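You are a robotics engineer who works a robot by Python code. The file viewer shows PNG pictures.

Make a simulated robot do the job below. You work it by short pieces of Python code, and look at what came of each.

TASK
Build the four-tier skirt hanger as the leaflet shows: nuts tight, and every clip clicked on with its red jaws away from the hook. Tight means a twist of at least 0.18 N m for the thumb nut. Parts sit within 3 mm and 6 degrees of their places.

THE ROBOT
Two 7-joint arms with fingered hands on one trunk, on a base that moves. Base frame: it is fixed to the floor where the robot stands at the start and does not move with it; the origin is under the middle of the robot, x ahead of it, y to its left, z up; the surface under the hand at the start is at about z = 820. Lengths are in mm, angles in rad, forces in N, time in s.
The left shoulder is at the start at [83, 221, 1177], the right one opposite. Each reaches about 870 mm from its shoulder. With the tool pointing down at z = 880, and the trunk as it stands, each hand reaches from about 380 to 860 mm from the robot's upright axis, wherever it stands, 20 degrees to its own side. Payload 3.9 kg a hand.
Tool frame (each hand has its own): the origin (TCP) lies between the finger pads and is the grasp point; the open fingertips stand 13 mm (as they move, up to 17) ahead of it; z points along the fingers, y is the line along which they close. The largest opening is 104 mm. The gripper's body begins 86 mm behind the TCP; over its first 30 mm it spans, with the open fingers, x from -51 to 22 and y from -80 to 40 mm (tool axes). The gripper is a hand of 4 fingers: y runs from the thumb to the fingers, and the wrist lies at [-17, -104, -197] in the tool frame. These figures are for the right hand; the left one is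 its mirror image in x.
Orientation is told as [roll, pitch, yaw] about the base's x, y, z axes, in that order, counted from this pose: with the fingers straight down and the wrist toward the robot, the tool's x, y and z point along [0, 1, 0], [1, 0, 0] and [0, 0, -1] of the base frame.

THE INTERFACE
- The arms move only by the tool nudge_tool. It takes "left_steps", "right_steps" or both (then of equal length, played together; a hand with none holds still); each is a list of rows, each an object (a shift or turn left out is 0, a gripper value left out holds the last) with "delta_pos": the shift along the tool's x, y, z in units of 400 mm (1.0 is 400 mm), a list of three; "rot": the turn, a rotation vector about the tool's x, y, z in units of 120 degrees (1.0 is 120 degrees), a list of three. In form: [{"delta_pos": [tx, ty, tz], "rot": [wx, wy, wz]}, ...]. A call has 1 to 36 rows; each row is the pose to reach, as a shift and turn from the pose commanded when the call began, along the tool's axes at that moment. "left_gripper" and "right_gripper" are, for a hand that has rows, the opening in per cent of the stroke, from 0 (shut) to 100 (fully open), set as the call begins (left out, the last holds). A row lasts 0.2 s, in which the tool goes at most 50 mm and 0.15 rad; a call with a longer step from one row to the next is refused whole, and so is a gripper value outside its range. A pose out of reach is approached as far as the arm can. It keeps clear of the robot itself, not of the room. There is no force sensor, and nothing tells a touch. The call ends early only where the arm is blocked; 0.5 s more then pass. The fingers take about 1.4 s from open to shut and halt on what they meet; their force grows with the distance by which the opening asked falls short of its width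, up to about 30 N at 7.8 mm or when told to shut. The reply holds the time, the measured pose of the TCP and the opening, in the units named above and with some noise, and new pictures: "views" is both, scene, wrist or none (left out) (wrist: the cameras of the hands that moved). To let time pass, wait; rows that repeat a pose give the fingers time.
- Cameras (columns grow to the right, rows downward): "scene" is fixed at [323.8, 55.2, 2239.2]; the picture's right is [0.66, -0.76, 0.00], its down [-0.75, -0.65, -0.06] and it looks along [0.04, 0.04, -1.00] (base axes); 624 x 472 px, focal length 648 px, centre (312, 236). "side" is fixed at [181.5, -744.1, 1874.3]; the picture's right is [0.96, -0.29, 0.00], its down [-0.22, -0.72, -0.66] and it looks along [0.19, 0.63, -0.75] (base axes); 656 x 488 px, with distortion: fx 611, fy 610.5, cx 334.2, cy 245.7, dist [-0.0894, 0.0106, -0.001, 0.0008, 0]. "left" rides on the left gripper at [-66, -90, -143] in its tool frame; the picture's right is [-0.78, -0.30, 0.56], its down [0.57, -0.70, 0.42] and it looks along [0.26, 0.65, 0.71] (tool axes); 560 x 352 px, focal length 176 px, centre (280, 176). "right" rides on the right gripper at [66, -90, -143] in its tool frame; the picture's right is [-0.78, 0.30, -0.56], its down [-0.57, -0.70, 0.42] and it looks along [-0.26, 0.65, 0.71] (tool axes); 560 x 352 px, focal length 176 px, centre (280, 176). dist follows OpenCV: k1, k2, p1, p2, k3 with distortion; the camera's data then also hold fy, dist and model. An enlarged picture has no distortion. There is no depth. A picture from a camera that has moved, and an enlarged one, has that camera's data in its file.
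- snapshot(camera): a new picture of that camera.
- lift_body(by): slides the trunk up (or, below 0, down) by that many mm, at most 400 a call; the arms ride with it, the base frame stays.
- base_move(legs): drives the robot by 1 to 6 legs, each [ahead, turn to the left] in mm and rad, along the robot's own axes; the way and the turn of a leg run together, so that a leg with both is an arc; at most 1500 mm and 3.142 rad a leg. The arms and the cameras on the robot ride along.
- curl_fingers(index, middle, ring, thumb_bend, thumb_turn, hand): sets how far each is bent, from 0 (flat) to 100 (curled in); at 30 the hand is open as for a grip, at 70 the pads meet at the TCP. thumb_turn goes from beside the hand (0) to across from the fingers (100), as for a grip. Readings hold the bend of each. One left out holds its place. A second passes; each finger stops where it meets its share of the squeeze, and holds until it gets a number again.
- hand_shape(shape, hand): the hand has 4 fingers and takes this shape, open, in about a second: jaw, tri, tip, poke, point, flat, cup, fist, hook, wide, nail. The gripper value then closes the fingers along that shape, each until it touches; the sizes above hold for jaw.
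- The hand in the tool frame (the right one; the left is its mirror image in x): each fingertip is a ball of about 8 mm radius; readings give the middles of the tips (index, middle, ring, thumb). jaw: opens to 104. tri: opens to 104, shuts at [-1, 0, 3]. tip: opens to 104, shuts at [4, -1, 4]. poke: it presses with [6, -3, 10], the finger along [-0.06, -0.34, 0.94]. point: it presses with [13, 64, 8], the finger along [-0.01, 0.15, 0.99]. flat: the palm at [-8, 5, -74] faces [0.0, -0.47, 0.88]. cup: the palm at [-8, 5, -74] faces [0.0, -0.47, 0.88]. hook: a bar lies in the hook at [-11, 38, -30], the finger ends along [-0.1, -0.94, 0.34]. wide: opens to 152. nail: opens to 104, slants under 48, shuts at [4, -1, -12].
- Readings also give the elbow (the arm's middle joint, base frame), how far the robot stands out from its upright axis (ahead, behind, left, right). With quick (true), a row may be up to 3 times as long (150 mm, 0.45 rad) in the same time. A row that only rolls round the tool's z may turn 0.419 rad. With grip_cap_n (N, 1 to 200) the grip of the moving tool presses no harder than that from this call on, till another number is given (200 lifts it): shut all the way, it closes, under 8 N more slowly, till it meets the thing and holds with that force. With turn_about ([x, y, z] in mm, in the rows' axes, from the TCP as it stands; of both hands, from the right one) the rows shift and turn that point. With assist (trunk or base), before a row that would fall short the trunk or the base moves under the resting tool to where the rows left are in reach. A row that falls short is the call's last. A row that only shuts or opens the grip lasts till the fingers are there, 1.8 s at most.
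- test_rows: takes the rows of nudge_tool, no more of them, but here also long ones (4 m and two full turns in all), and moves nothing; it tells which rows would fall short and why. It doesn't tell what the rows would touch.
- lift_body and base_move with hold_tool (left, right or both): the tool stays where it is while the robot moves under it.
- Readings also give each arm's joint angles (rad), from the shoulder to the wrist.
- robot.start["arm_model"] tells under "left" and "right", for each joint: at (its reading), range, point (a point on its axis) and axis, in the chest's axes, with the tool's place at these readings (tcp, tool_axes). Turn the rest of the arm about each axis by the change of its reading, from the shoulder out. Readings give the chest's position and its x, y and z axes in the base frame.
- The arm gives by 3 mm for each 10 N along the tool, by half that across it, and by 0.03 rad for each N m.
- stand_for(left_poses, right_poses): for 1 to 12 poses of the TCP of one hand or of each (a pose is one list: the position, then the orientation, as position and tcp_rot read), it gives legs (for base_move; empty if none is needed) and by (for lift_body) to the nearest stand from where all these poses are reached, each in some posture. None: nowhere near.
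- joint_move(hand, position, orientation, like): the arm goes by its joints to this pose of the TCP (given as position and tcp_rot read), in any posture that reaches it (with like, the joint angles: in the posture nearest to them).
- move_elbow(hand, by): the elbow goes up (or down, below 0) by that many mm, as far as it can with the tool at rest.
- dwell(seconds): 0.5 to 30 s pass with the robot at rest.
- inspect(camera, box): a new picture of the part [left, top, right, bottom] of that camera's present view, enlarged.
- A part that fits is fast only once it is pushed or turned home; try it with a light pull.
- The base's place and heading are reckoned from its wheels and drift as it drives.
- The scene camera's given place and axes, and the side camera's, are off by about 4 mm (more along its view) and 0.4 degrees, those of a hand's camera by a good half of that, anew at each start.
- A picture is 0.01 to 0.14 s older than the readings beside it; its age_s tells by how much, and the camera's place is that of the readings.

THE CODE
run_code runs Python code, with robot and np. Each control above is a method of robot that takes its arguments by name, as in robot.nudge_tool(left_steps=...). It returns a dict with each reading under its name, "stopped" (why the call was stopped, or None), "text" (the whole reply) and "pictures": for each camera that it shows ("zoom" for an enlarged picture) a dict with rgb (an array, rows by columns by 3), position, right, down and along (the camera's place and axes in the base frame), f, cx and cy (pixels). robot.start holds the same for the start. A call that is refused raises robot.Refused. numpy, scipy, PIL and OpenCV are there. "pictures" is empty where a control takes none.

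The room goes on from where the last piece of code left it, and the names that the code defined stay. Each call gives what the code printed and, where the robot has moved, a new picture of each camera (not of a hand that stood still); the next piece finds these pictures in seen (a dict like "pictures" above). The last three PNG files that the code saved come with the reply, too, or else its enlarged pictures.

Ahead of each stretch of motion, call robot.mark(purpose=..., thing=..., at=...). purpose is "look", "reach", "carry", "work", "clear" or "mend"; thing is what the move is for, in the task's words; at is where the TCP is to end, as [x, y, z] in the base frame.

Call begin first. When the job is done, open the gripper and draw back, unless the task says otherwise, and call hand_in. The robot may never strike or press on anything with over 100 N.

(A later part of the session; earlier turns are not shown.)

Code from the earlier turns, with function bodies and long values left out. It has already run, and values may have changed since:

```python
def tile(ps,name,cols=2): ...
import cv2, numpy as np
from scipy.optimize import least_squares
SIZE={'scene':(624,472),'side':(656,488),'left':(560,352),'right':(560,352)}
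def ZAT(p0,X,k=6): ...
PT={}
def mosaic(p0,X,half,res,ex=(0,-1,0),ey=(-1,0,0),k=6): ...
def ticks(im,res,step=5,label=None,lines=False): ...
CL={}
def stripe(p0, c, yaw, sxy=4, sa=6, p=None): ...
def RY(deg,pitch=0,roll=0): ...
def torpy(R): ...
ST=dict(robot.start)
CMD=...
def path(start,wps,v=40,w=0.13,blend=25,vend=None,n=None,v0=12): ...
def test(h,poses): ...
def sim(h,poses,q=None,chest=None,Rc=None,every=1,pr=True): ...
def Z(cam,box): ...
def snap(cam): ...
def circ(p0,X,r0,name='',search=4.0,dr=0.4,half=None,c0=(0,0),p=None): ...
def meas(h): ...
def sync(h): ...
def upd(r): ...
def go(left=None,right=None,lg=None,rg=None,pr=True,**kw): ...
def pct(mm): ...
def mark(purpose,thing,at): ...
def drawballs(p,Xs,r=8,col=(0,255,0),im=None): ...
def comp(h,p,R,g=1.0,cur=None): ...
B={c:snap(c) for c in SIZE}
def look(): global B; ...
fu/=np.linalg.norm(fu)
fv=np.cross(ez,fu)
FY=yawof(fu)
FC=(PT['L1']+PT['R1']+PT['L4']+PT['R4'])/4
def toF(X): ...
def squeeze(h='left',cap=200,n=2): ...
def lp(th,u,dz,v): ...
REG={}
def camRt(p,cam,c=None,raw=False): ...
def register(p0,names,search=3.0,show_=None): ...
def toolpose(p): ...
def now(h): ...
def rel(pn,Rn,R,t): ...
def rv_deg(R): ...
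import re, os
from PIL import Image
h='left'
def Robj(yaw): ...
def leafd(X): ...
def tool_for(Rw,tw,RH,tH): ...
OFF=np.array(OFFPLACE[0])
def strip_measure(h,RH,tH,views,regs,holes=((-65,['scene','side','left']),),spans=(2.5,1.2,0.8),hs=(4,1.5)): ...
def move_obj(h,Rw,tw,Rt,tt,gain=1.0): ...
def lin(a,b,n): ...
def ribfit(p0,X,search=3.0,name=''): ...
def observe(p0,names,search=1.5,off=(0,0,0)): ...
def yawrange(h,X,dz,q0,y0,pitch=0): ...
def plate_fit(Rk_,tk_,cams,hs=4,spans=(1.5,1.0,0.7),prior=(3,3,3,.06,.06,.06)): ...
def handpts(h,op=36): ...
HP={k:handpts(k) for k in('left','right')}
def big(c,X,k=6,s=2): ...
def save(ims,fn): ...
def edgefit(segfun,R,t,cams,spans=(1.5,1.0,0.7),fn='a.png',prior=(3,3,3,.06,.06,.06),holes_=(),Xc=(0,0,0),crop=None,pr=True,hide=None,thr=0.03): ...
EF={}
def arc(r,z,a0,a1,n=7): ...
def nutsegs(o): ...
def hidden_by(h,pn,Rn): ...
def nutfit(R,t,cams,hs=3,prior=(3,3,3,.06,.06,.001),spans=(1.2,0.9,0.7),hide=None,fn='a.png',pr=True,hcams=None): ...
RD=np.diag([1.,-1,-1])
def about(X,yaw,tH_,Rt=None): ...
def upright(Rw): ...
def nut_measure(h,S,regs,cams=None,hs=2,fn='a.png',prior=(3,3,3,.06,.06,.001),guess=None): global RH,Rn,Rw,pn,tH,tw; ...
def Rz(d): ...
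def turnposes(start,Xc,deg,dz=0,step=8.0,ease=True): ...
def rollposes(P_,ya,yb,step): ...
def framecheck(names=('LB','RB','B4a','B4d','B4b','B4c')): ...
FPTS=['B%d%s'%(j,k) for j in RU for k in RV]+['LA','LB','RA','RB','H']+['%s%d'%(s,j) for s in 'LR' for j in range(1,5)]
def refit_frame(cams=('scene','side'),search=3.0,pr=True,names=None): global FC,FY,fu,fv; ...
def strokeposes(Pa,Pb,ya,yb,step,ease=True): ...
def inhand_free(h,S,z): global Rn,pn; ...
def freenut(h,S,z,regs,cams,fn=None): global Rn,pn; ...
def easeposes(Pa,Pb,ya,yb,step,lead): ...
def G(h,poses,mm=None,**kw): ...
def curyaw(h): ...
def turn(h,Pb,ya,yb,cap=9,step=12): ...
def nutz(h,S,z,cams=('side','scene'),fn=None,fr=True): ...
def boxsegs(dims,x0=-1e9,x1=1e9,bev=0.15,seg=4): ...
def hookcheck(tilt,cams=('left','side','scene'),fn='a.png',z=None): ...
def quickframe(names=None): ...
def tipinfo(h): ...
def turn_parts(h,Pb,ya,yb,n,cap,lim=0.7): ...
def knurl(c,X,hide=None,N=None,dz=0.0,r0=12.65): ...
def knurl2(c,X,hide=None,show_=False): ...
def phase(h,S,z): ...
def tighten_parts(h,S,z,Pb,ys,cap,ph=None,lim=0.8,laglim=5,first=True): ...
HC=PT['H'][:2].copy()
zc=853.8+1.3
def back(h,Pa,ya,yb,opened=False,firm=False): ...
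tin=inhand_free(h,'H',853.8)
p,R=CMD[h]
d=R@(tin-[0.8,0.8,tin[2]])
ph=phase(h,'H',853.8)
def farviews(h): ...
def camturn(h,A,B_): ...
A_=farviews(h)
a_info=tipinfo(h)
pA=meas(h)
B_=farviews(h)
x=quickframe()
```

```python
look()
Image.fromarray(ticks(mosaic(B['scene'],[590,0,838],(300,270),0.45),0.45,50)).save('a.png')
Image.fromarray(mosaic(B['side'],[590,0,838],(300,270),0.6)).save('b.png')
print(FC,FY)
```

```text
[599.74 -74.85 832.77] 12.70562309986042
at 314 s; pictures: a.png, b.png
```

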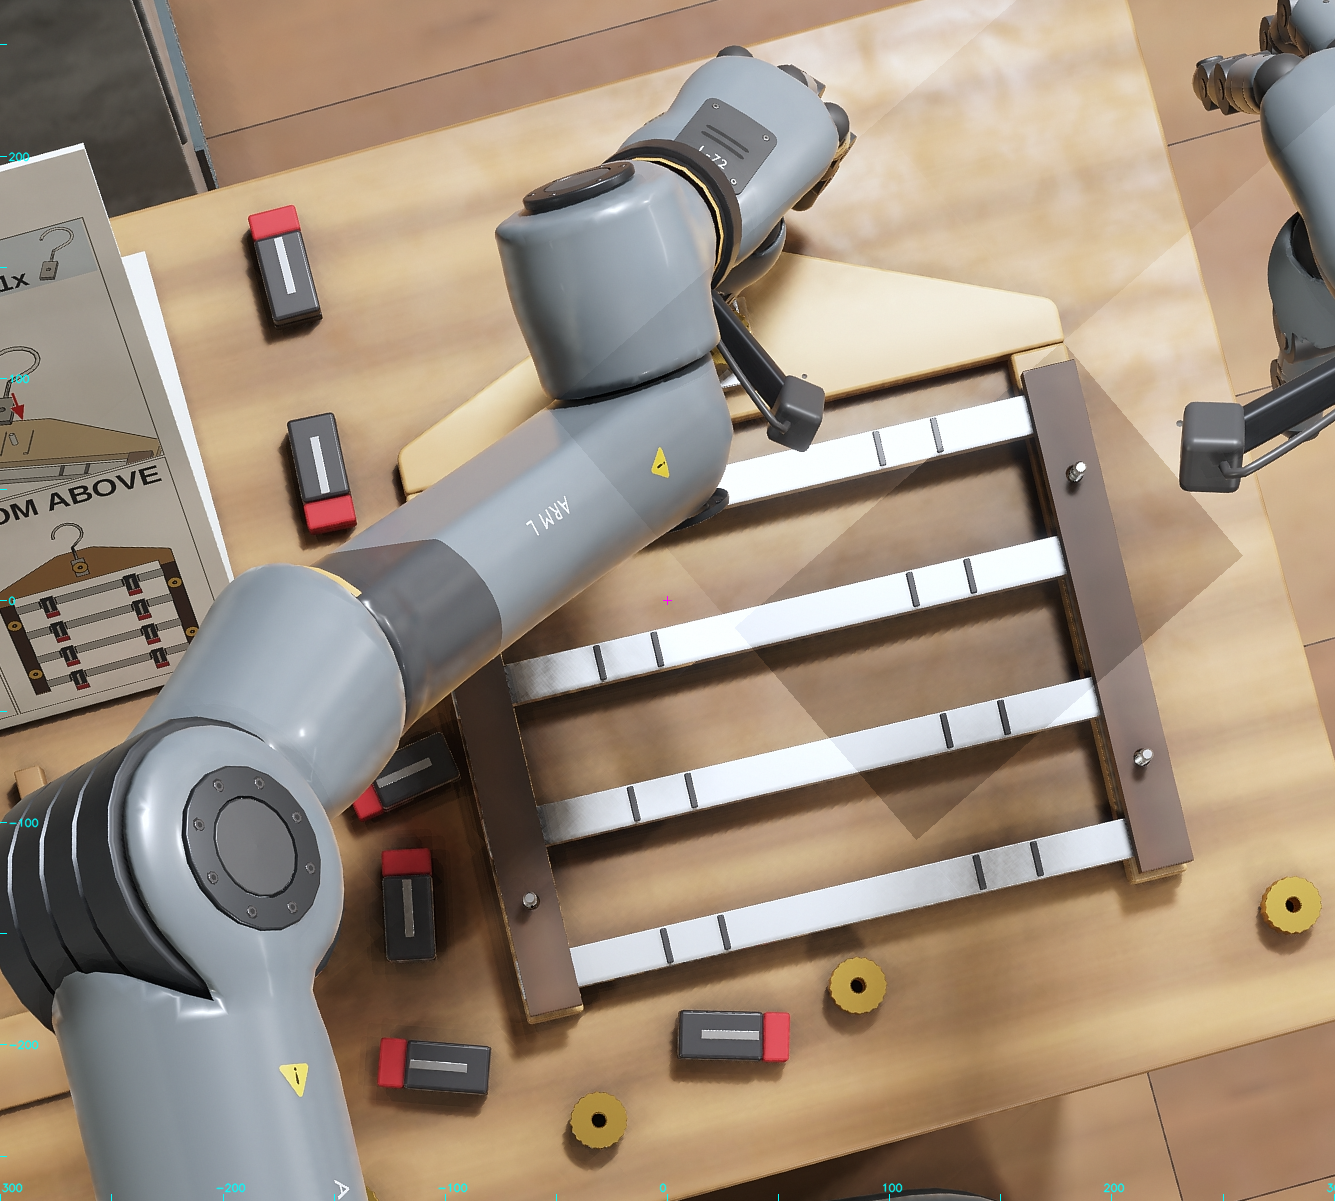

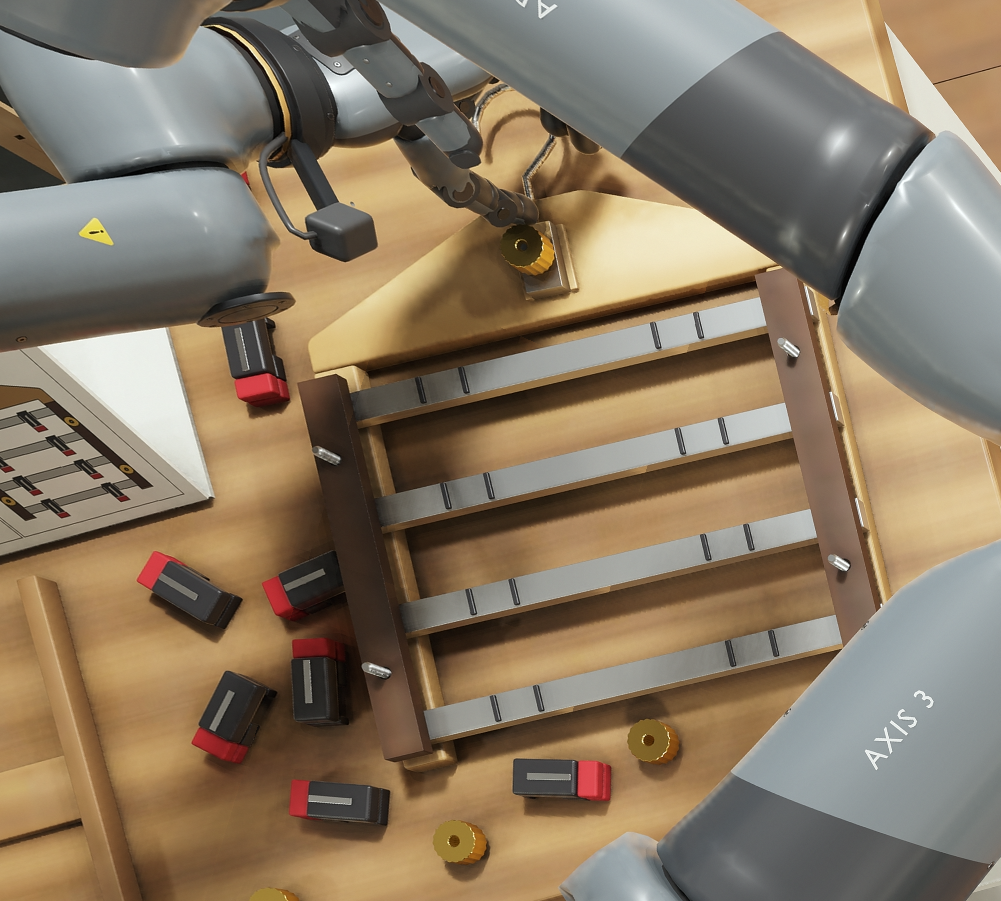

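```python
def set_frame(c,yaw):
    global FC,FY,fu,fv
    d=yaw-FY; c0=FC[:2].copy()
    for n in FPTS: PT[n]=np.r_[Rz(d)[:2,:2]@(PT[n][:2]-c0)+c,PT[n][2]]
    FC=np.r_[c,FC[2]]; FY=yaw; fu=Rz(d)@fu; fv=Rz(d)@fv
set_frame(np.array([548.6,-60.5]),13.2); refit_frame(search=4); refit_frame()
pn,Rn=register(B[h],['B1c','B1d','RA','B1b'],3.0); print(pn,PT['H'])
for c in('left','side'): print(c,knurl2(c,np.r_[PT['H'][:2],853.8],hidden_by(h,pn,Rn)),'frame yaw',round(FY,2),'(before: 0.3 at 12.59)')
R_,t_=nutfit(RD,np.r_[PT['H'][:2],853.8],['left','side'],hs=1.5,hide=hidden_by(h,pn,Rn),fn='b.png'); print(t_-PT['H'],t_[2],np.degrees(R_[:2,2]))
RGH=['B1c','B1d','RA','B1b']; hookcheck(0,cams=('left','side'),z=840.8)
for k in(4,5,8,2):
    c,y,im,p=stripe(B['side'],PT['C%d'%k],CL[k]['yaw'],5,8); print(k,c.round(1),round(y,1),PT['C%d'%k].round(1),round(CL[k]['yaw'],1))
```

```text
frame moved [ 0.51  0.29 -0.06] inliers 28/38 now [549.1 -60.2] 13.14
 frame moved [ 0.07  0.02 -0.01] inliers 32/38 now [549.2 -60.2] 13.13
 reg [ 0.53 -0.88 -0.4 ] [ 0.1   0.98 -0.55] res [0.02 0.05 0.02]
[752.89 -38.18 854.15] [704.7  -23.83 852.25]
left (5.9, 0.091) frame yaw 13.13 (before: 0.3 at 12.59)
side (4.9, 0.061) frame yaw 13.13 (before: 0.3 at 12.59)
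 edgefit: 64 edges, inliers [32, 32], rms 0.20
[0.43 0.07 1.05] 853.3065897382452 [-2.76 -2.43]
 reg [ 0.53 -0.88 -0.4 ] [ 0.1   0.98 -0.55] res [0.02 0.05 0.02]
 edgefit: 35 edges, inliers [16, 18], rms 0.20
plate [159.73   0.13 840.71] near end [139.75   0.79 840.13] yaw-FY -1.89 tilt [1.66 0.26]
4 [512.8 118.7 836.8] -66.4 [512.7 118.4 836.8] -66.4
5 [451.6 116.7 836.8] -176.8 [451.7 116.5 836.8] -176.8
8 [394.5 -28.2 836.8] 88.5 [394.6 -28.3 836.8] 88.5
2 [651.3 156.3 836.8] 11.6 [651.3 156.4 836.8] 11.6
at 314 s; pictures: b.png, a.png
```

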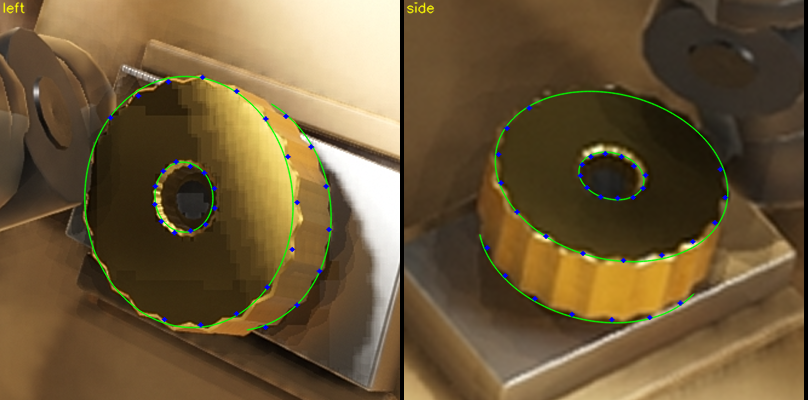

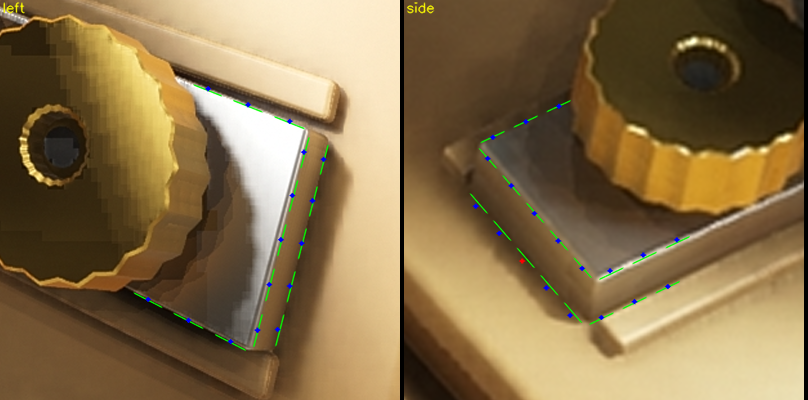

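```python
sync('right'); ch0=np.array(ST['chest position']); qr=np.array(ST['right_joint angles'])
print(CMD['right'][0],np.degrees(torpy(CMD['right'][1])),qr)
print({n:yawrange('right',np.r_[PT[n][:2],864],0,qr,-20) for n in('RA','RB')},{n:yawrange('right',np.r_[PT[n][:2],834],0,qr,-40) for n in('N4','N5')})
NGR=np.array([-0.6,1.0,0]); NGL=np.array([0.6,1.0,0])
Rg5=RY(-30); g5=np.r_[PT['N5'][:2],833.4]-Rg5@NGR
psR=path((CMD['right'][0],CMD['right'][1]),[(g5+[15,5,70],Rg5),(g5+[0,0,26],Rg5)],v=42,blend=25,v0=10,vend=6)
ps2=psR+[(g5,Rg5),(g5+[0,0,55],Rg5),(np.r_[PT['RA'][:2],885],RY(20))]+[(np.r_[PT['RA'][:2],865],RY(y)) for y in range(30,-160,-20)]
print(len(psR),test('right',ps2)['text'][:900]); print(sim('right',ps2,every=4))
Rg2=RY(-70); g2=np.r_[PT['N2'][:2],833.4]-Rg2@NGL
p0,R0_=CMD['left']
psL=path(CMD['left'],[(p0+[0,0,55],R0_),(np.array([420,110,905.]),RY(-62)),(g2-OFF+[0,0,26],Rg2)],v=45,blend=22,v0=8,vend=7)
print(len(psL),test('left',psL+[(g2,Rg2)])['text'][:500],min(leafd(p+HP['left']@R.T).min() for p,R in psL)); print(sim('left',psL,every=4))
```

```text
[ 655.2 -197.5 1153.7] [0.   0.06 8.08] [ 1.01  1.12 -0.54  1.89 -2.06  1.57 -2.35]
{'RA': [-320, 46], 'RB': [-296, 82]} {'N4': [-304, 38], 'N5': [-340, -10]}
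12 every row is in reach
right fingertips at the last pose, as now bent (base frame): [[599.0, -222.0, 861.0], [587.0, -203.0, 860.0], [575.0, -182.0, 864.0], [696.0, -153.0, 863.0]]
3 [ 585. -227. 1059.] -6 [ 0.78  1.25 -0.58  2.21 -2.21  1.6  -1.92] elbow [ 374. -557. 1215.] 
7 [ 490. -267.  933.] -25 [ 0.54  1.28 -0.82  2.45 -2.56  1.7  -1.38] elbow [ 336. -574. 1181.] 
11 [ 453. -282.  859.] -30 [ 0.59  1.26 -1.17  2.42 -2.75  1.64 -1.13] elbow [ 342. -569. 1174.] 
15 [ 644. -182.  865.] 30 [ 0.48  0.92 -0.68  1.74 -2.34  0.93 -2.78] elbow [ 353. -519. 1098.] 
19 [ 644. -182.  865.] -50 [ 0.97  0.71 -1.14  1.57 -2.54  1.74 -1.14] elbow [ 448. -426. 1146.] 
23 [ 644. -182.  865.] -130 [ 1.21  0.43 -1.33  0.78 -1.81  1.91 -0.16] elbow [ 475. -326. 1171.] 
24 [ 644. -182.  865.] -150 [ 1.2   0.41 -1.31  0.63 -1.65  1.9   0.06] elbow [ 474. -321. 1167.] 
(array([ 1.2 ,  0.41, -1.31,  0.63, -1.65,  1.9 ,  0.06]), (0.04, 4, 13))
16 every row is in reach
left fingertips at the last pose, as now bent (base frame): [[313.0, 117.0, 829.0], [332.0, 124.0, 829.0], [339.0, 160.0, 887.0], [303.0, 171.0, 830.0]] 108.08228233531372
3 [694. -10. 909.] -37 [ 1.64  0.77 -2.09  1.65  1.05 -0.24  0.91] elbow [ 391.  243. 1306.] 
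7 [539.  58. 907.] -51 [ 1.6   1.26 -2.19  2.16  0.71 -0.19  0.77] elbow [ 294.  344. 1323.] 
11 [389. 120. 891.] -64 [ 1.68  1.68 -2.47  2.47  1.21 -0.18 -0.25] elbow [ 174.  383. 1338.] ERR 17 0.03
15 [316. 144. 860.] -70 [ 1.55  1.84 -2.47  2.47  1.6  -0.25 -0.89] elbow [ 124.  387. 1331.] ERR 37 0.05
(array([ 1.55,  1.84, -2.47,  2.47,  1.6 , -0.25, -0.89]), (-42.52, 4, 14))
at 314 s; pictures: scene, side
```

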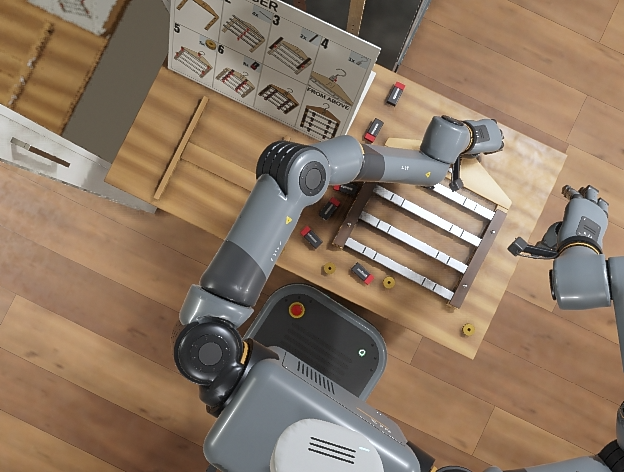

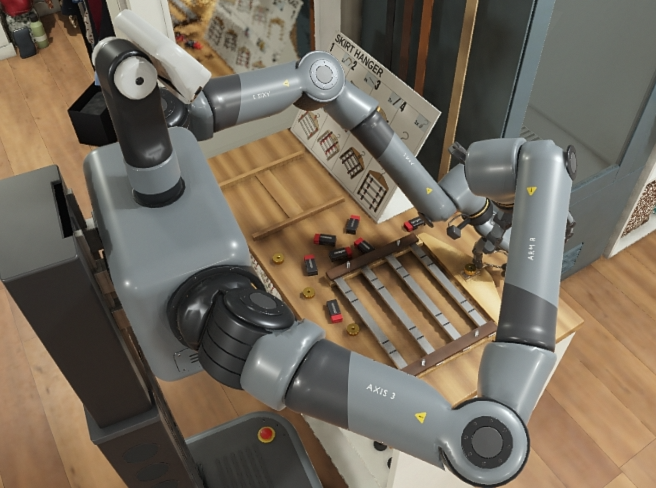

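```python
Rg5=RY(-45); g5=np.r_[PT['N5'][:2],833.4]-Rg5@NGR
Rg2=RY(-108); g2=np.r_[PT['N2'][:2],833.4]-Rg2@NGL
psL=path(CMD['left'],[(p0+[0,0,55],R0_),(np.array([430,105,900.]),RY(-88)),(g2-OFF+[0,0,28],Rg2)],v=45,blend=22,v0=8,vend=7)
psR=path(CMD['right'],[(g5+[15,5,70],Rg5),(g5+[0,0,28],Rg5)],v=42,blend=25,v0=10,vend=6,n=len(psL))
tl=test('left',psL+[(g2,Rg2)])['text']; tr=test('right',psR+[(g5,Rg5)])['text']; print(tl[:60],tr[:60],sim('left',psL,pr=False),sim('right',psR,pr=False),len(psL),len(psR))
assert 'every row' in tl and 'every row' in tr
mark('reach','thumb nut',g5)
upd(robot.hand_shape(shape='tri',hand='right'))
go(left=psL,right=psR,rg=pct(36)); print(ST['right_fingertips'],ST['left_fingertips'])
look(); refit_frame()
pn,Rn=register(B['right'],['N5','RB','B4d','B4c','B3d','N4','B3c'],4.0,'c.png'); print(pn,np.degrees(torpy(Rn)),g5)
tips=pn+np.array(ST['right_fingertips'])[[0,1,3]]@Rn.T
save([drawballs(ZAT(B['right'],pn,4),tips),drawballs(ZAT(B['scene'],pn),tips)],'a.png')
```

```text
every row is in reach
left fingertips at the last pose, as n every row is in reach
right fingertips at the last pose, as  (array([ 1.28,  1.64, -2.18,  2.1 , -0.86,  0.7 ,  1.07]), (0.04, 3, 6)) (array([ 0.86,  1.17, -1.4 ,  2.33, -2.57,  1.76, -0.79]), (0.13, 4, 9)) 15 15
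t=318.5 left [314.8 143.5 861.2] rpy [   0.06    0.   -107.89] | meas-cmd [-2.07 -0.93 -0.5 ] mrad [-0.31 -0.95  1.96] | open 34.1
t=318.5 right [ 452.4 -282.5  862.1] rpy [ -0.29  -0.11 -45.03] | meas-cmd [-0.86 -1.03  0.7 ] mrad [-4.95  2.12 -0.61] | open 37.2
[[9.3, 25.5, 4.3], [-11.1, 25.0, 4.4], [-29.6, -6.4, -53.0], [0.2, -27.0, 2.4]] [[-9.0, 24.7, 4.5], [11.0, 24.7, 3.9], [29.6, -7.0, -53.1], [-0.1, -25.5, 2.4]]
 frame moved [ 0.01 -0.05  0.02] inliers 25/34 now [549.2 -60.2] 13.15
 reg [ 0.53  0.3  -0.51] [ 1.15  0.8  -1.  ] res [0.1  0.48 0.22 0.17 0.09 0.04]
[ 452.68 -282.15  862.29] [ -0.25  -0.17 -45.12] [ 453.26 -281.47  833.4 ]
at 318 s; pictures: scene, right, left, side, c.png, a.png
```

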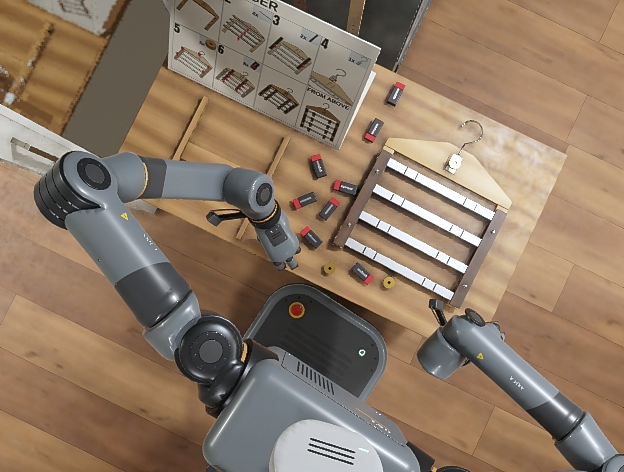

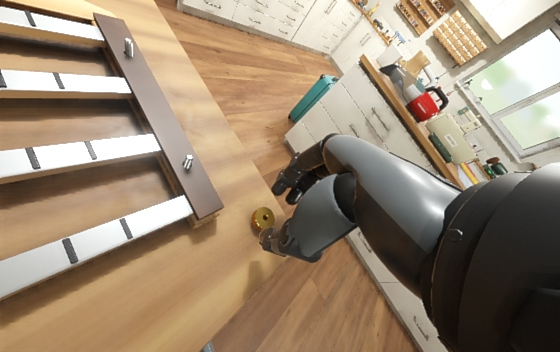

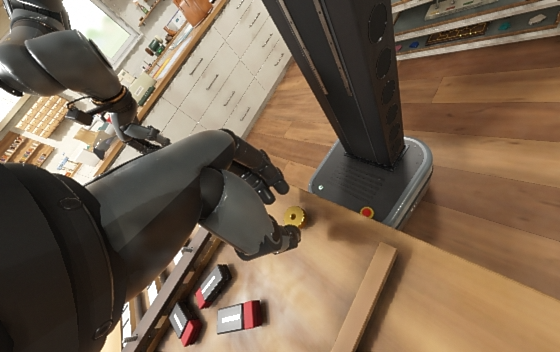

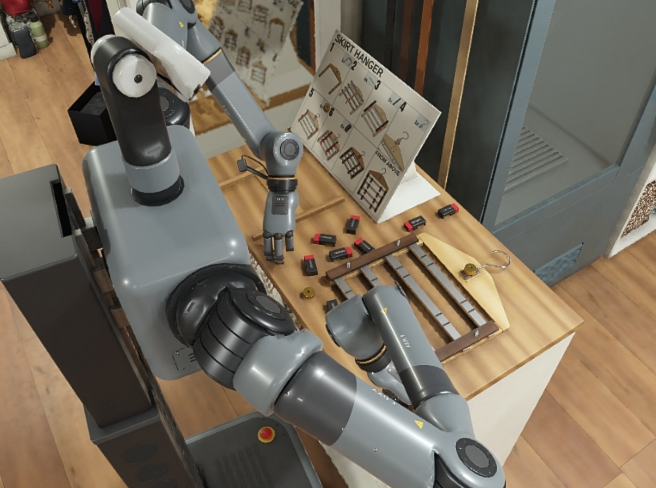

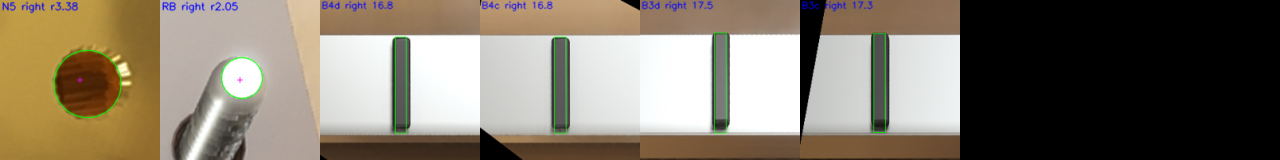

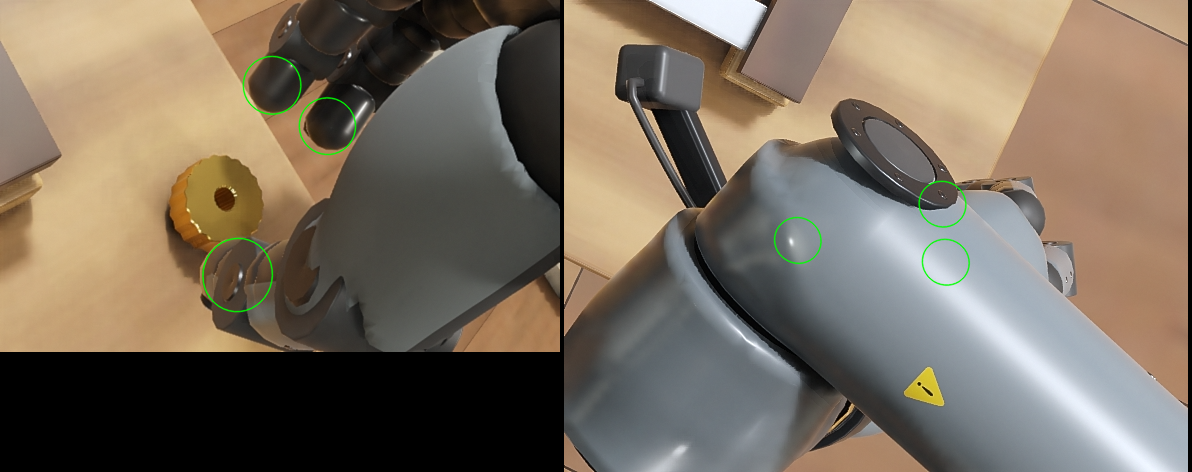

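```python
def remeasure_ribs(cams=('scene',),pr=True):
    d={}
    for c in cams:
        for o in observe(B[c],[n for n in FPTS if n[0]=='B'],2.0):
            if np.linalg.norm(o['Y']-PT[o['name']])<1.6: d.setdefault(o['name'],[]).append(o['Y'])
    for n,v in d.items():
        Y=np.mean(v,0)
        if pr: print(n,(toF(Y)-toF(PT[n]))[:2].round(2),toF(Y)[:2].round(2),end='; ')
        PT[n]=Y
    if pr: print()
refit_frame(names=['LA','LB','RA','RB'],cams=('scene',)); remeasure_ribs()
h='right'
pn,Rn=register(B[h],['N5','RB','B4d','B4c','B3d','N4','B3c'],3.0)
tg=comp(h,g5,Rg5,cur=(pn,Rn))
G(h,path(CMD[h],[tg],v=11,v0=8,vend=3)); print(ST['right_fingertips'])
squeeze(h,200,4)
look(); pn,Rn=register(B[h],['RB','B4d','B4c','B3d','N4','B3c'],3.0); print(pn,g5,ST['right_opening'])
Rw,tw=nutfit(RD,np.r_[PT['N5'][:2],833.8],[h],hide=hidden_by(h,pn,Rn),prior=(3,3,.3,.05,.05,.001))
RH,tH=rel(pn,Rn,Rw,tw); print(tw,tH,np.degrees(RH[:2,2]))
```

```text
frame moved [ 0.1   0.32 -0.05] inliers 4/4 now [549.3 -59.9] 13.1
B1a [ 0.24 -0.22] [97.29 85.55]; B1b [ 0.3  -0.23] [97.35 59.09]; B1c [ 0.18 -0.24] [ 97.48 -58.72]; B1d [-0.36 -0.25] [ 96.94 -85.18]; B2a [-0.36 -0.57] [32.34 85.24]; B2b [-0.36 -0.54] [32.34 58.82]; B2c [-0.18 -0.56] [ 32.52 -59.  ]; B2d [-0.24 -0.56] [ 32.46 -85.45]; B3a [-0.12 -0.22] [-33.12  84.86]; B3b [ 0.18 -0.24] [-32.82  58.39]; B3c [-0.3 -0.2] [-32.75 -59.37]; B3d [-0.24 -0.24] [-32.69 -85.86]; B4a [-1.14 -0.38] [-98.54  84.84]; B4b [-0.84 -0.36] [-98.24  58.41]; B4c [-0.54 -0.36] [-97.98 -59.39]; B4d [-0.54 -0.35] [-97.98 -85.83]; 
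 reg [ 0.47  0.3  -0.58] [ 0.94  0.79 -0.07] res [0.04 0.3  0.03 0.06 0.14 0.11]
t=319.6 right [ 454.8 -281.8  833. ] rpy [  0.29   0.34 -45.15] | meas-cmd [ 0.9  -0.99  0.42] mrad [ 2.4   1.66 -3.73] | open 37.3
[[9.3, 25.5, 4.3], [-11.1, 25.0, 4.4], [-29.6, -6.4, -53.0], [0.2, -27.0, 2.4]]
t=320.9 right [ 454.6 -281.3  832.8] rpy [  0.52   0.4  -44.92] | meas-cmd [ 0.7  -0.49  0.22] mrad [ 5.93 -0.45  0.25] | open 20.7
[[7.7, 16.3, 3.5], [-11.0, 16.9, 4.0], [-29.5, -7.2, -54.8], [0.2, -18.6, 3.0]]
 reg [-0.97 -3.13 -2.  ] [ 1.07 -1.2   0.03] res [0.35 0.02 0.04 0.16]
[ 454.19 -282.03  832.98] [ 453.26 -281.47  833.4 ] 20.7
 edgefit: 30 edges, inliers [30], rms 0.19
[ 452.84 -282.47  833.75] [-1.25 -0.65 -0.77] [-0.42  0.88]
at 321 s; pictures: scene, right, side, a.png
```

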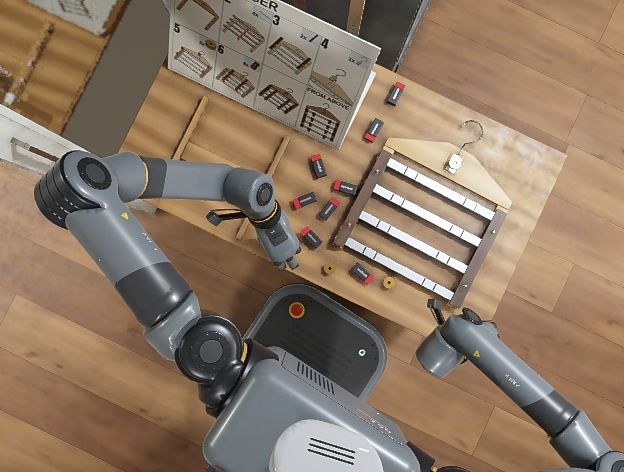

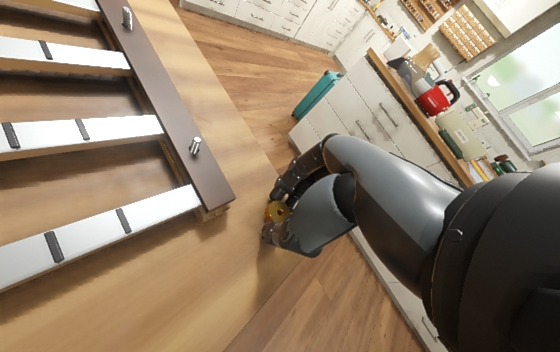

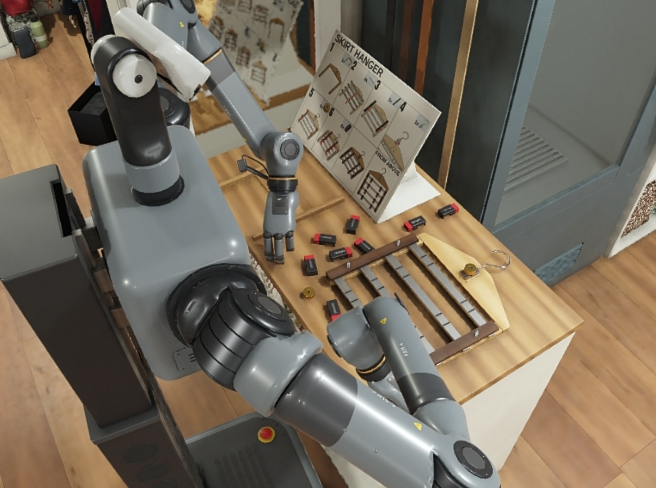

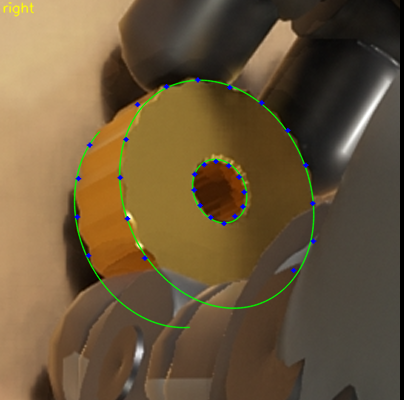

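```python
OFFR=np.array([0.,-0.5,0.3]); S='RA'; y0=34
hp=about(PT[S]+[0,0,13+3]-OFFR,y0,np.array([-0.8,0.5,-0.6]))
p0,R0_=CMD[h]
ps=[(p0+[0,0,3],R0_)]; ps+=path(ps[0],[(p0+[8,0,48],R0_),(np.array([545,-240,897.]),RY(-8)),(hp[0]+[-8,-3,18],RY(y0-4)),hp],v=32,w=0.13,blend=16,v0=7,vend=4)
t_=test(h,ps)['text']; print(len(ps),t_[:80],sim(h,ps,pr=False)); assert 'every row' in t_
mark('carry','thumb nut',hp[0])
G(h,ps+[ps[-1]]); print(ST['right_fingertips'])
RGRA=['B1c','B1d','B2c','B2d','B1b','B2b','B3c','B3d']
nut_measure(h,S,RGRA,cams=['right','scene','side'],prior=(2,2,.5,.05,.05,.001))
```

```text
16 every row is in reach
right fingertips at the last pose, as now bent (base frame (array([ 1.35,  1.14, -1.74,  1.73, -2.1 ,  0.49, -2.35]), (0.18, 4, 3))
t=324.6 right [ 643.6 -181.5  875.4] rpy [-0.11  0.   34.15] | meas-cmd [ 0.13 -0.66 -1.98] mrad [-1.66 -1.12  2.59] | open 16.2
[[7.9, 17.6, 3.9], [-10.4, 15.2, 3.5], [-29.8, -3.3, -64.6], [0.0, -17.2, 2.2]]
 reg [-0.79 -0.97 -1.  ] [-0.16  0.73 -1.12] res [0.19 0.26 0.19 0.12 0.24 0.16 0.07 0.01]
 edgefit: 66 edges, inliers [31, 27, 7], rms 0.22
 nut top [ 645.16 -180.26  877.47] bottom-stud [0.16 0.48 2.24] tilt [-2.9  -4.29] | in hand [-0.56  1.23 -1.51] [-1.8  -4.83] | tcp-cmd [ 0.35  0.34 -1.43]
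at 325 s; pictures: scene, right, side, a.png
```

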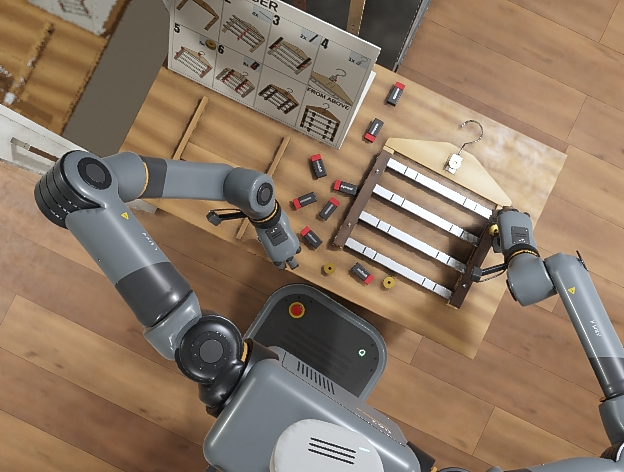

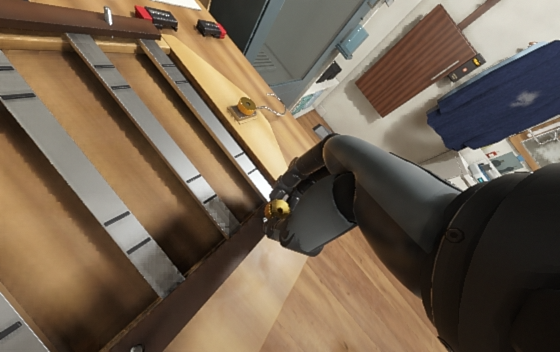

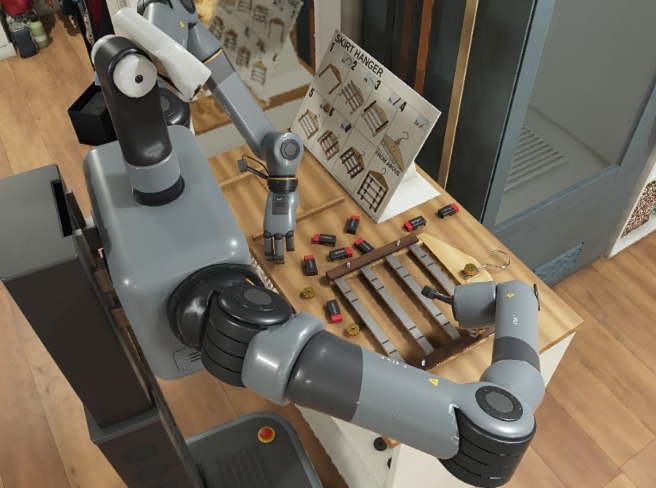

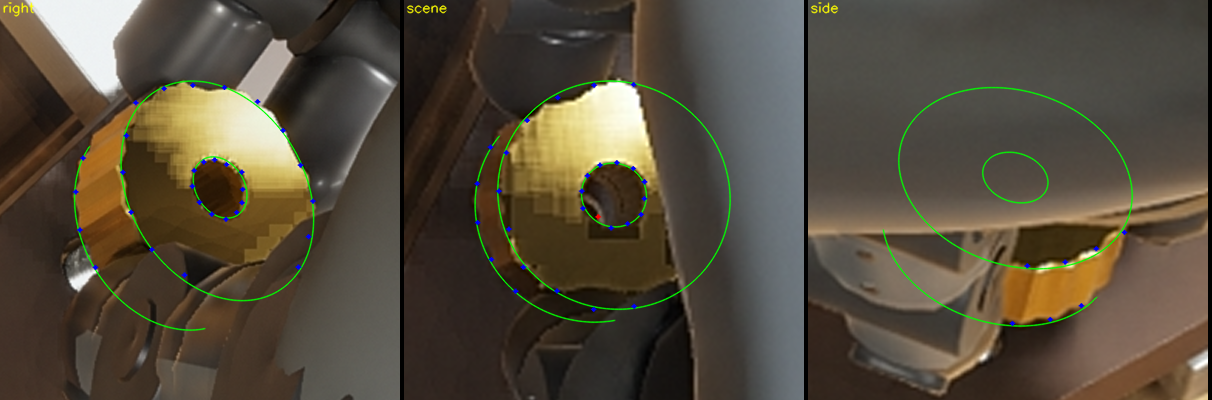

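```python
ps=[(np.r_[PT[S][:2],866],RY(y)) for y in range(34,-321,-15)]
print(test(h,ps)['text'][:700]); print(sim(h,ps,every=2))
Xb=tw+13*Rw[:,2]; Ru=upright(Rw)
t1=move_obj(h,Rw,tw,Ru,PT[S]+[0,0,13+0.8],gain=0.9)
G(h,lin(CMD[h],t1,3))
nut_measure(h,S,RGRA,cams=['right','scene'],prior=(2,2,.5,.05,.05,.001))
```

```text
right hand would fall short: row 13, 14, 15, 16, 17, 18 (row 13: joint 3, 5 at its end (1 is at the shoulder); short by 2.0 mm and 1.431 rad; another posture of the arm reaches the last pose; with assist the robot looks for a place from which the rows are in reach)
right fingertips at the last pose, as now bent (base frame): [[650.0, -164.0, 861.0], [663.0, -178.0, 862.0], [665.0, -205.0, 930.0], [633.0, -195.0, 863.0]]
1 [ 644. -182.  866.] 19 [ 1.08  1.11 -1.4   1.78 -2.36  0.8  -2.07] elbow [ 423. -509. 1221.] 
3 [ 644. -182.  866.] -11 [ 1.05  0.96 -1.33  1.78 -2.51  1.25 -1.56] elbow [ 438. -479. 1196.] 
5 [ 644. -182.  866.] -41 [ 1.07  0.79 -1.29  1.62 -2.46  1.6  -1.18] elbow [ 455. -435. 1177.] 
7 [ 644. -182.  866.] -71 [ 1.1   0.63 -1.25  1.37 -2.34  1.82 -0.83] elbow [ 466. -390. 1165.] 
9 [ 644. -182.  866.] -101 [ 1.18  0.51 -1.32  1.06 -2.06  1.89 -0.47] elbow [ 475. -351. 1174.] 
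11 [ 644. -182.  866.] -131 [ 1.23  0.43 -1.39  0.76 -1.74  1.89 -0.15] elbow [ 477. -325. 1178.] 
13 [ 644. -182.  866.] -161 [ 1.2   0.42 -1.36  0.59 -1.51  1.87  0.2 ] elbow [ 475. -323. 1170.] 
15 [ 644. -182.  866.] 169 [ 1.11  0.5  -1.23  0.63 -1.35  1.76  0.62] elbow [ 468. -356. 1157.] 
17 [ 644. -182.  866.] 139 [ 0.98  0.66 -1.11  0.85 -1.25  1.53  1.09] elbow [ 450. -412. 1143.] 
19 [ 644. -182.  866.] 109 [ 0.82  0.83 -1.02  1.13 -1.23  1.2   1.56] elbow [ 420. -468. 1134.] 
21 [ 644. -182.  866.] 79 [ 0.73  0.98 -1.01  1.4  -1.35  0.84  2.13] elbow [ 393. -510. 1142.] 
23 [ 644. -182.  866.] 49 [ 0.5   0.93 -0.69  1.61 -1.99  0.84  2.95] elbow [ 355. -519. 1103.] 
(array([ 0.5 ,  0.93, -0.69,  1.61, -1.99,  0.84,  2.95]), (0.05, 7, 23))
t=325.5 right [ 642.7 -182.9  875.5] rpy [ 1.78 -4.41 34.03] | meas-cmd [-0.04 -0.76 -0.52] mrad [ 1.2  -0.9   1.78] | open 16.2
 reg [-0.15 -0.4  -1.1 ] [-0.22  1.18 -1.49] res [0.13 0.32 0.19 0.07 0.05 0.02]
 edgefit: 61 edges, inliers [30, 30], rms 0.15
 nut top [ 643.83 -182.58  876.66] bottom-stud [-0.31 -0.56  1.38] tilt [0.88 1.32] | in hand [-0.59  1.06 -1.52] [-1.16 -2.98] | tcp-cmd [-0.05 -0.44 -0.94]
at 326 s; pictures: scene, right, side, a.png
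```

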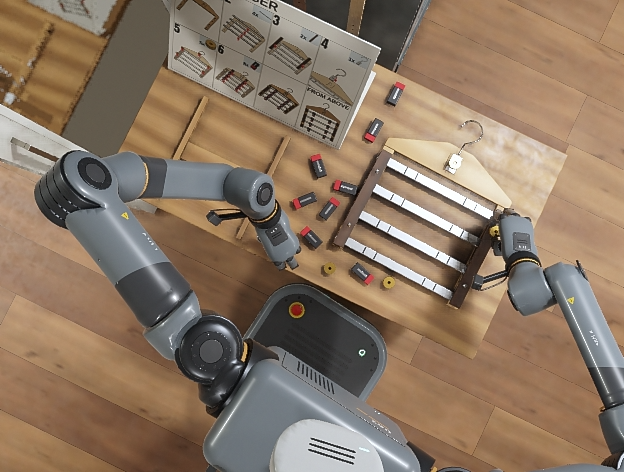

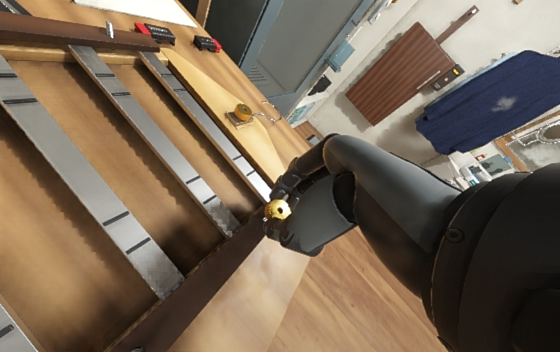

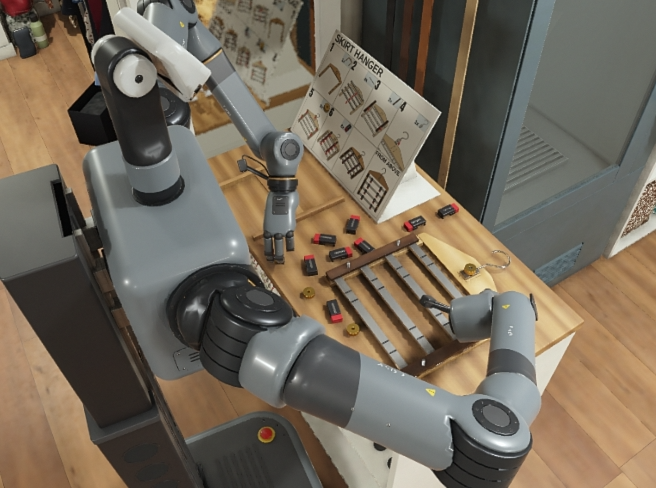

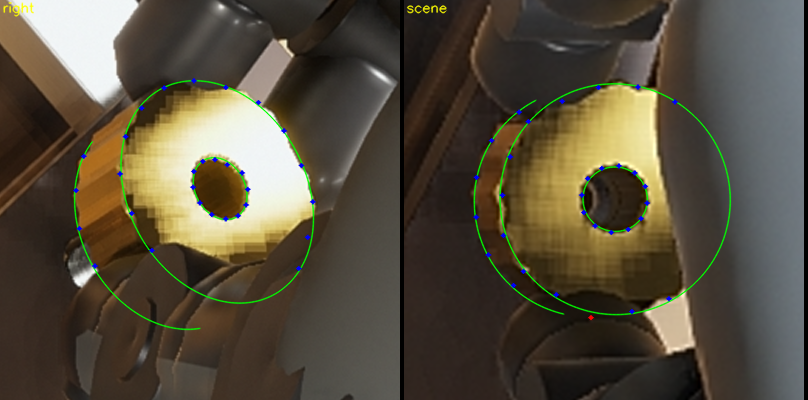

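```python
p,R=CMD[h]; d=-(tw+13*Rw[:,2]-PT[S]); d[2]=0
G(h,[(p+0.6*d-[0,0,z],R) for z in(1.2,3,5,7)]); print(ST['right_fingertips'])
nut_measure(h,S,RGRA,cams=['right','scene'],prior=(2,2,1,.05,.05,.001),fn=None); ims=list(EF['ims'])
assert (tw+13*Rw[:,2]-PT[S])[2]<-3.5
G(h,[CMD[h]],34)
look(); refit_frame(names=[n for n in FPTS if n[0]=='B']+['LA','LB','RB']); pn,Rn=register(B[h],RGRA,3.0)
best=None
for z in(868.2,866.2):
    R_,t_=nutfit(RD,np.r_[PT[S][:2],z],['right','scene'],hs=1.5,hide=hidden_by(h,pn,Rn),fn=None,prior=(1,1,2,.03,.03,.001)); print(t_-PT[S],t_[2],np.degrees(R_[:2,2]))
save(ims+EF['ims'],'a.png')
```

```text
t=326.8 right [ 643.1 -182.4  868.3] rpy [ 1.78 -4.41 34.03] | meas-cmd [ 0.18 -0.6  -0.72] mrad [ 1.2  -0.9   1.78] | open 16.2
[[7.9, 17.6, 3.9], [-10.4, 15.2, 3.5], [-29.8, -3.3, -64.6], [0.0, -17.2, 2.2]]
 reg [ 0.42 -0.61 -0.17] [ 0.23  0.7  -1.24] res [0.16 0.22 0.18 0.07 0.1  0.06]
 edgefit: 60 edges, inliers [29, 31], rms 0.18
 nut top [ 644.03 -182.61  869.92] bottom-stud [-0.07 -0.72 -5.36] tilt [1.06 0.74] | in hand [-0.48  1.05 -1.64] [-1.73 -3.14] | tcp-cmd [ 0.05 -0.88 -0.8 ]
t=328.3 right [ 643.2 -182.3  868.3] rpy [ 1.78 -4.41 34.03] | meas-cmd [ 0.28 -0.5  -0.72] mrad [ 1.2  -0.9   1.78] | open 34.0
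 frame moved [0.01 0.03 0.01] inliers 30/34 now [549.3 -59.9] 13.11
 reg [ 0.51 -0.45 -0.16] [ 0.27  0.87 -1.12] res [0.16 0.23 0.12 0.02 0.1  0.06]
 edgefit: 69 edges, inliers [37, 32], rms 0.15
[ 0.09 -0.27  3.98] 866.261524208428 [-0.8  -0.01]
 edgefit: 69 edges, inliers [37, 32], rms 0.15
[ 0.1  -0.27  3.97] 866.2471135652964 [-0.77  0.03]
at 328 s; pictures: scene, right, side, a.png
```

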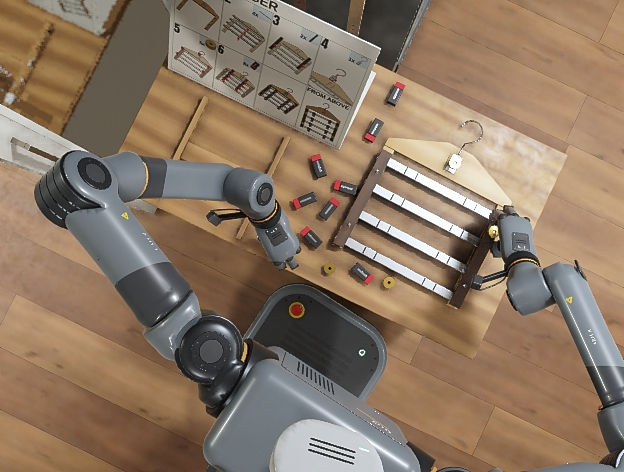

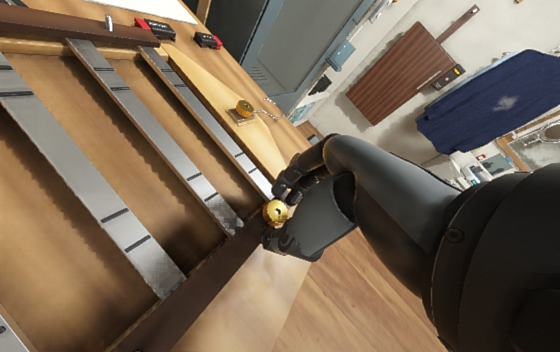

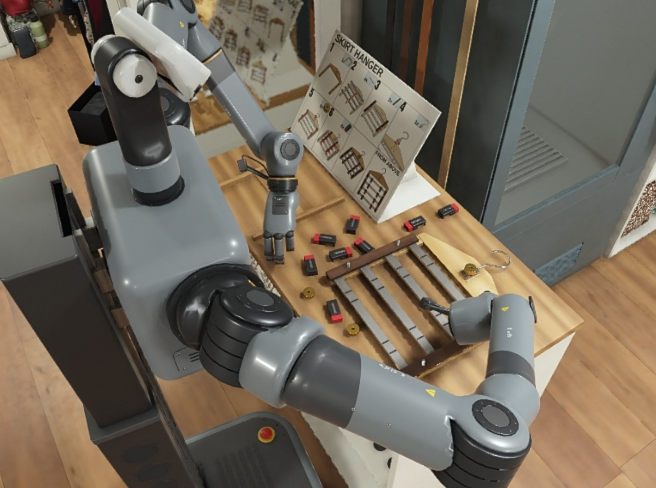

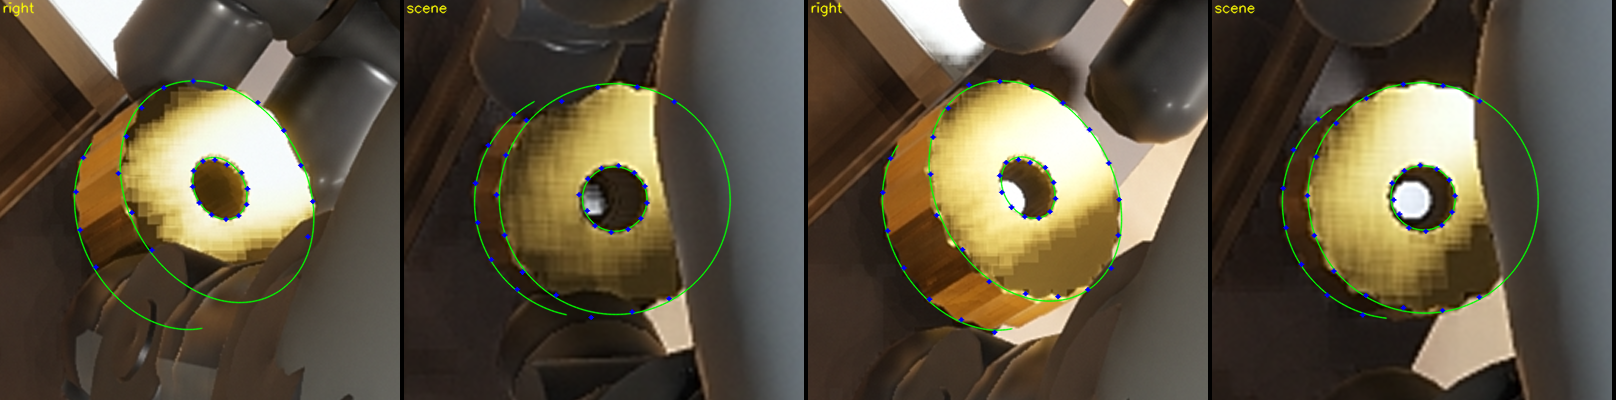

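```python
def nut_height(h,S,z,fn='b.png'):
    """height of the nut's top from the stud's tip seen in its hole (hand camera) and from the still cameras"""
    B[h]=snap(h); REG.pop(h,None); pn,Rn=toolpose(B[h]); hide=hidden_by(h,pn,Rn)
    R_,t_=edgefit(nutsegs,RD,np.r_[PT[S][:2],z],[h],spans=(3,1.5,.8),prior=(3,3,.2,.003,.003,.001),Xc=(0,0,4),hide=hide,fn=None,pr=False); ims=list(EF['ims']); tin=rel(pn,Rn,R_,t_)[1]
    out={}
    for c in('scene','side'):
        R2,t2=edgefit(nutsegs,RD,np.r_[PT[S][:2],z],[c],spans=(1.2,.8),prior=(.05,.05,2,.003,.003,.001),Xc=(0,0,4),hide=hide,fn=None,pr=False) if not hide(camRt(B[c],c)[1],np.r_[PT[S][:2],z]) else (None,None)
        if t2 is not None: out[c]=(round(t2[2],2),EF['n'][0]); ims+=EF['ims']
    dz=None
    if z-PT[S][2]<2.2:
        o=circ(B[h],np.r_[t_[:2],t_[2]+PT[S][2]-z],2.05,'tip',search=1.2,dr=0.1,half=8); cpos=camRt(B[h],h)[1]; d=o['Y']-cpos
        s=((t_[:2]-cpos[:2])@d[:2])/(d[:2]@d[:2]); dz=t_[2]-(cpos[2]+s*d[2]); ims.append(cv2.resize(o['im'],(400,400)))
        out['tip']=round(PT[S][2]+dz,2)
    save(ims,fn); return out,tin
def fcheck(): 
    look(); return refit_frame(pr=False,search=4.0)
def stroke(h,S,C,zn,ya,yb,off,first=False,cap=10,zmin=861.2,firm=False):
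    zc=max(zn-1.0,zmin)-off[2]; Pa=np.r_[C-off[:2],zc]; Pb=Pa-[0,0,0.45 if zn-1.5>zmin else 0]
    if first: G(h,lin(CMD[h],(Pa,RY(ya)),2),34,pr=False)
    else: back(h,Pa,ya,curyaw(h),firm=firm)
    ps=easeposes(CMD[h][0],Pb,ya,yb,12,(0.3,1,6)); t_=test(h,ps)['text']
    if 'every row' not in t_:
        k=int(re.search(r'row (\d+)',t_).group(1)); ps=ps[:max(k-2,4)]; print('  stroke cut at',round(np.degrees(torpy(ps[-1][1])[2])))
    G(h,ps,13,grip_cap_n=cap,pr=False)
FREE=['LA','LB','RB']; offR=np.array([0,-0.6,-0.8]); C=PT[S][:2].copy(); zn=866.25
mark('work','thumb nut',np.r_[C,861.5])
for k in range(3):
    stroke(h,S,C,zn,34,-126,offR,first=(k==0)); x=fcheck(); zn-=0.42
    out,tin=nut_height(h,S,zn); print('t=%.0f'%ST['time'],'est %.2f'%zn,out,'in hand',tin.round(1),'frame',x.round(2),(PT[S][:2]-C).round(1),tipinfo(h),np.round(ST[h+'_joint angles'],2))
```

```text
t=333 est 865.83 {} in hand [-1.4  1.1  1.4] frame [ 0.04 -0.01  0.02] [0.1 0. ] tips [[8.5, 15.8, 3.6], [-10.9, 15.3, 4.5], [-0.1, -19.2, 3.0]] op 17.4 yawerr -0.9 [ 1.2   0.43 -1.31  0.79 -1.86  1.92 -0.21]
t=339 est 865.41 {} in hand [-0.4  1.   0.4] frame [ 0.35 -0.56  0.05] [ 0.5 -0.5] tips [[8.5, 16.7, 3.8], [-10.9, 15.0, 3.4], [-1.8, -18.8, 3.2]] op 19.0 yawerr -0.9 [ 1.23  0.43 -1.37  0.8  -1.8   1.9  -0.2 ]
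t=346 est 864.99 {} in hand [-0.4  0.9 -0.3] frame [-0.14 -0.96 -0.11] [ 0.2 -1.6] tips [[8.4, 17.8, 3.3], [-11.4, 16.4, 3.5], [0.0, -18.6, 3.0]] op 18.5 yawerr -4.9 [ 1.21  0.43 -1.35  0.8  -1.82  1.9  -0.2 ]
at 346 s; pictures: scene, right, side, b.png
```

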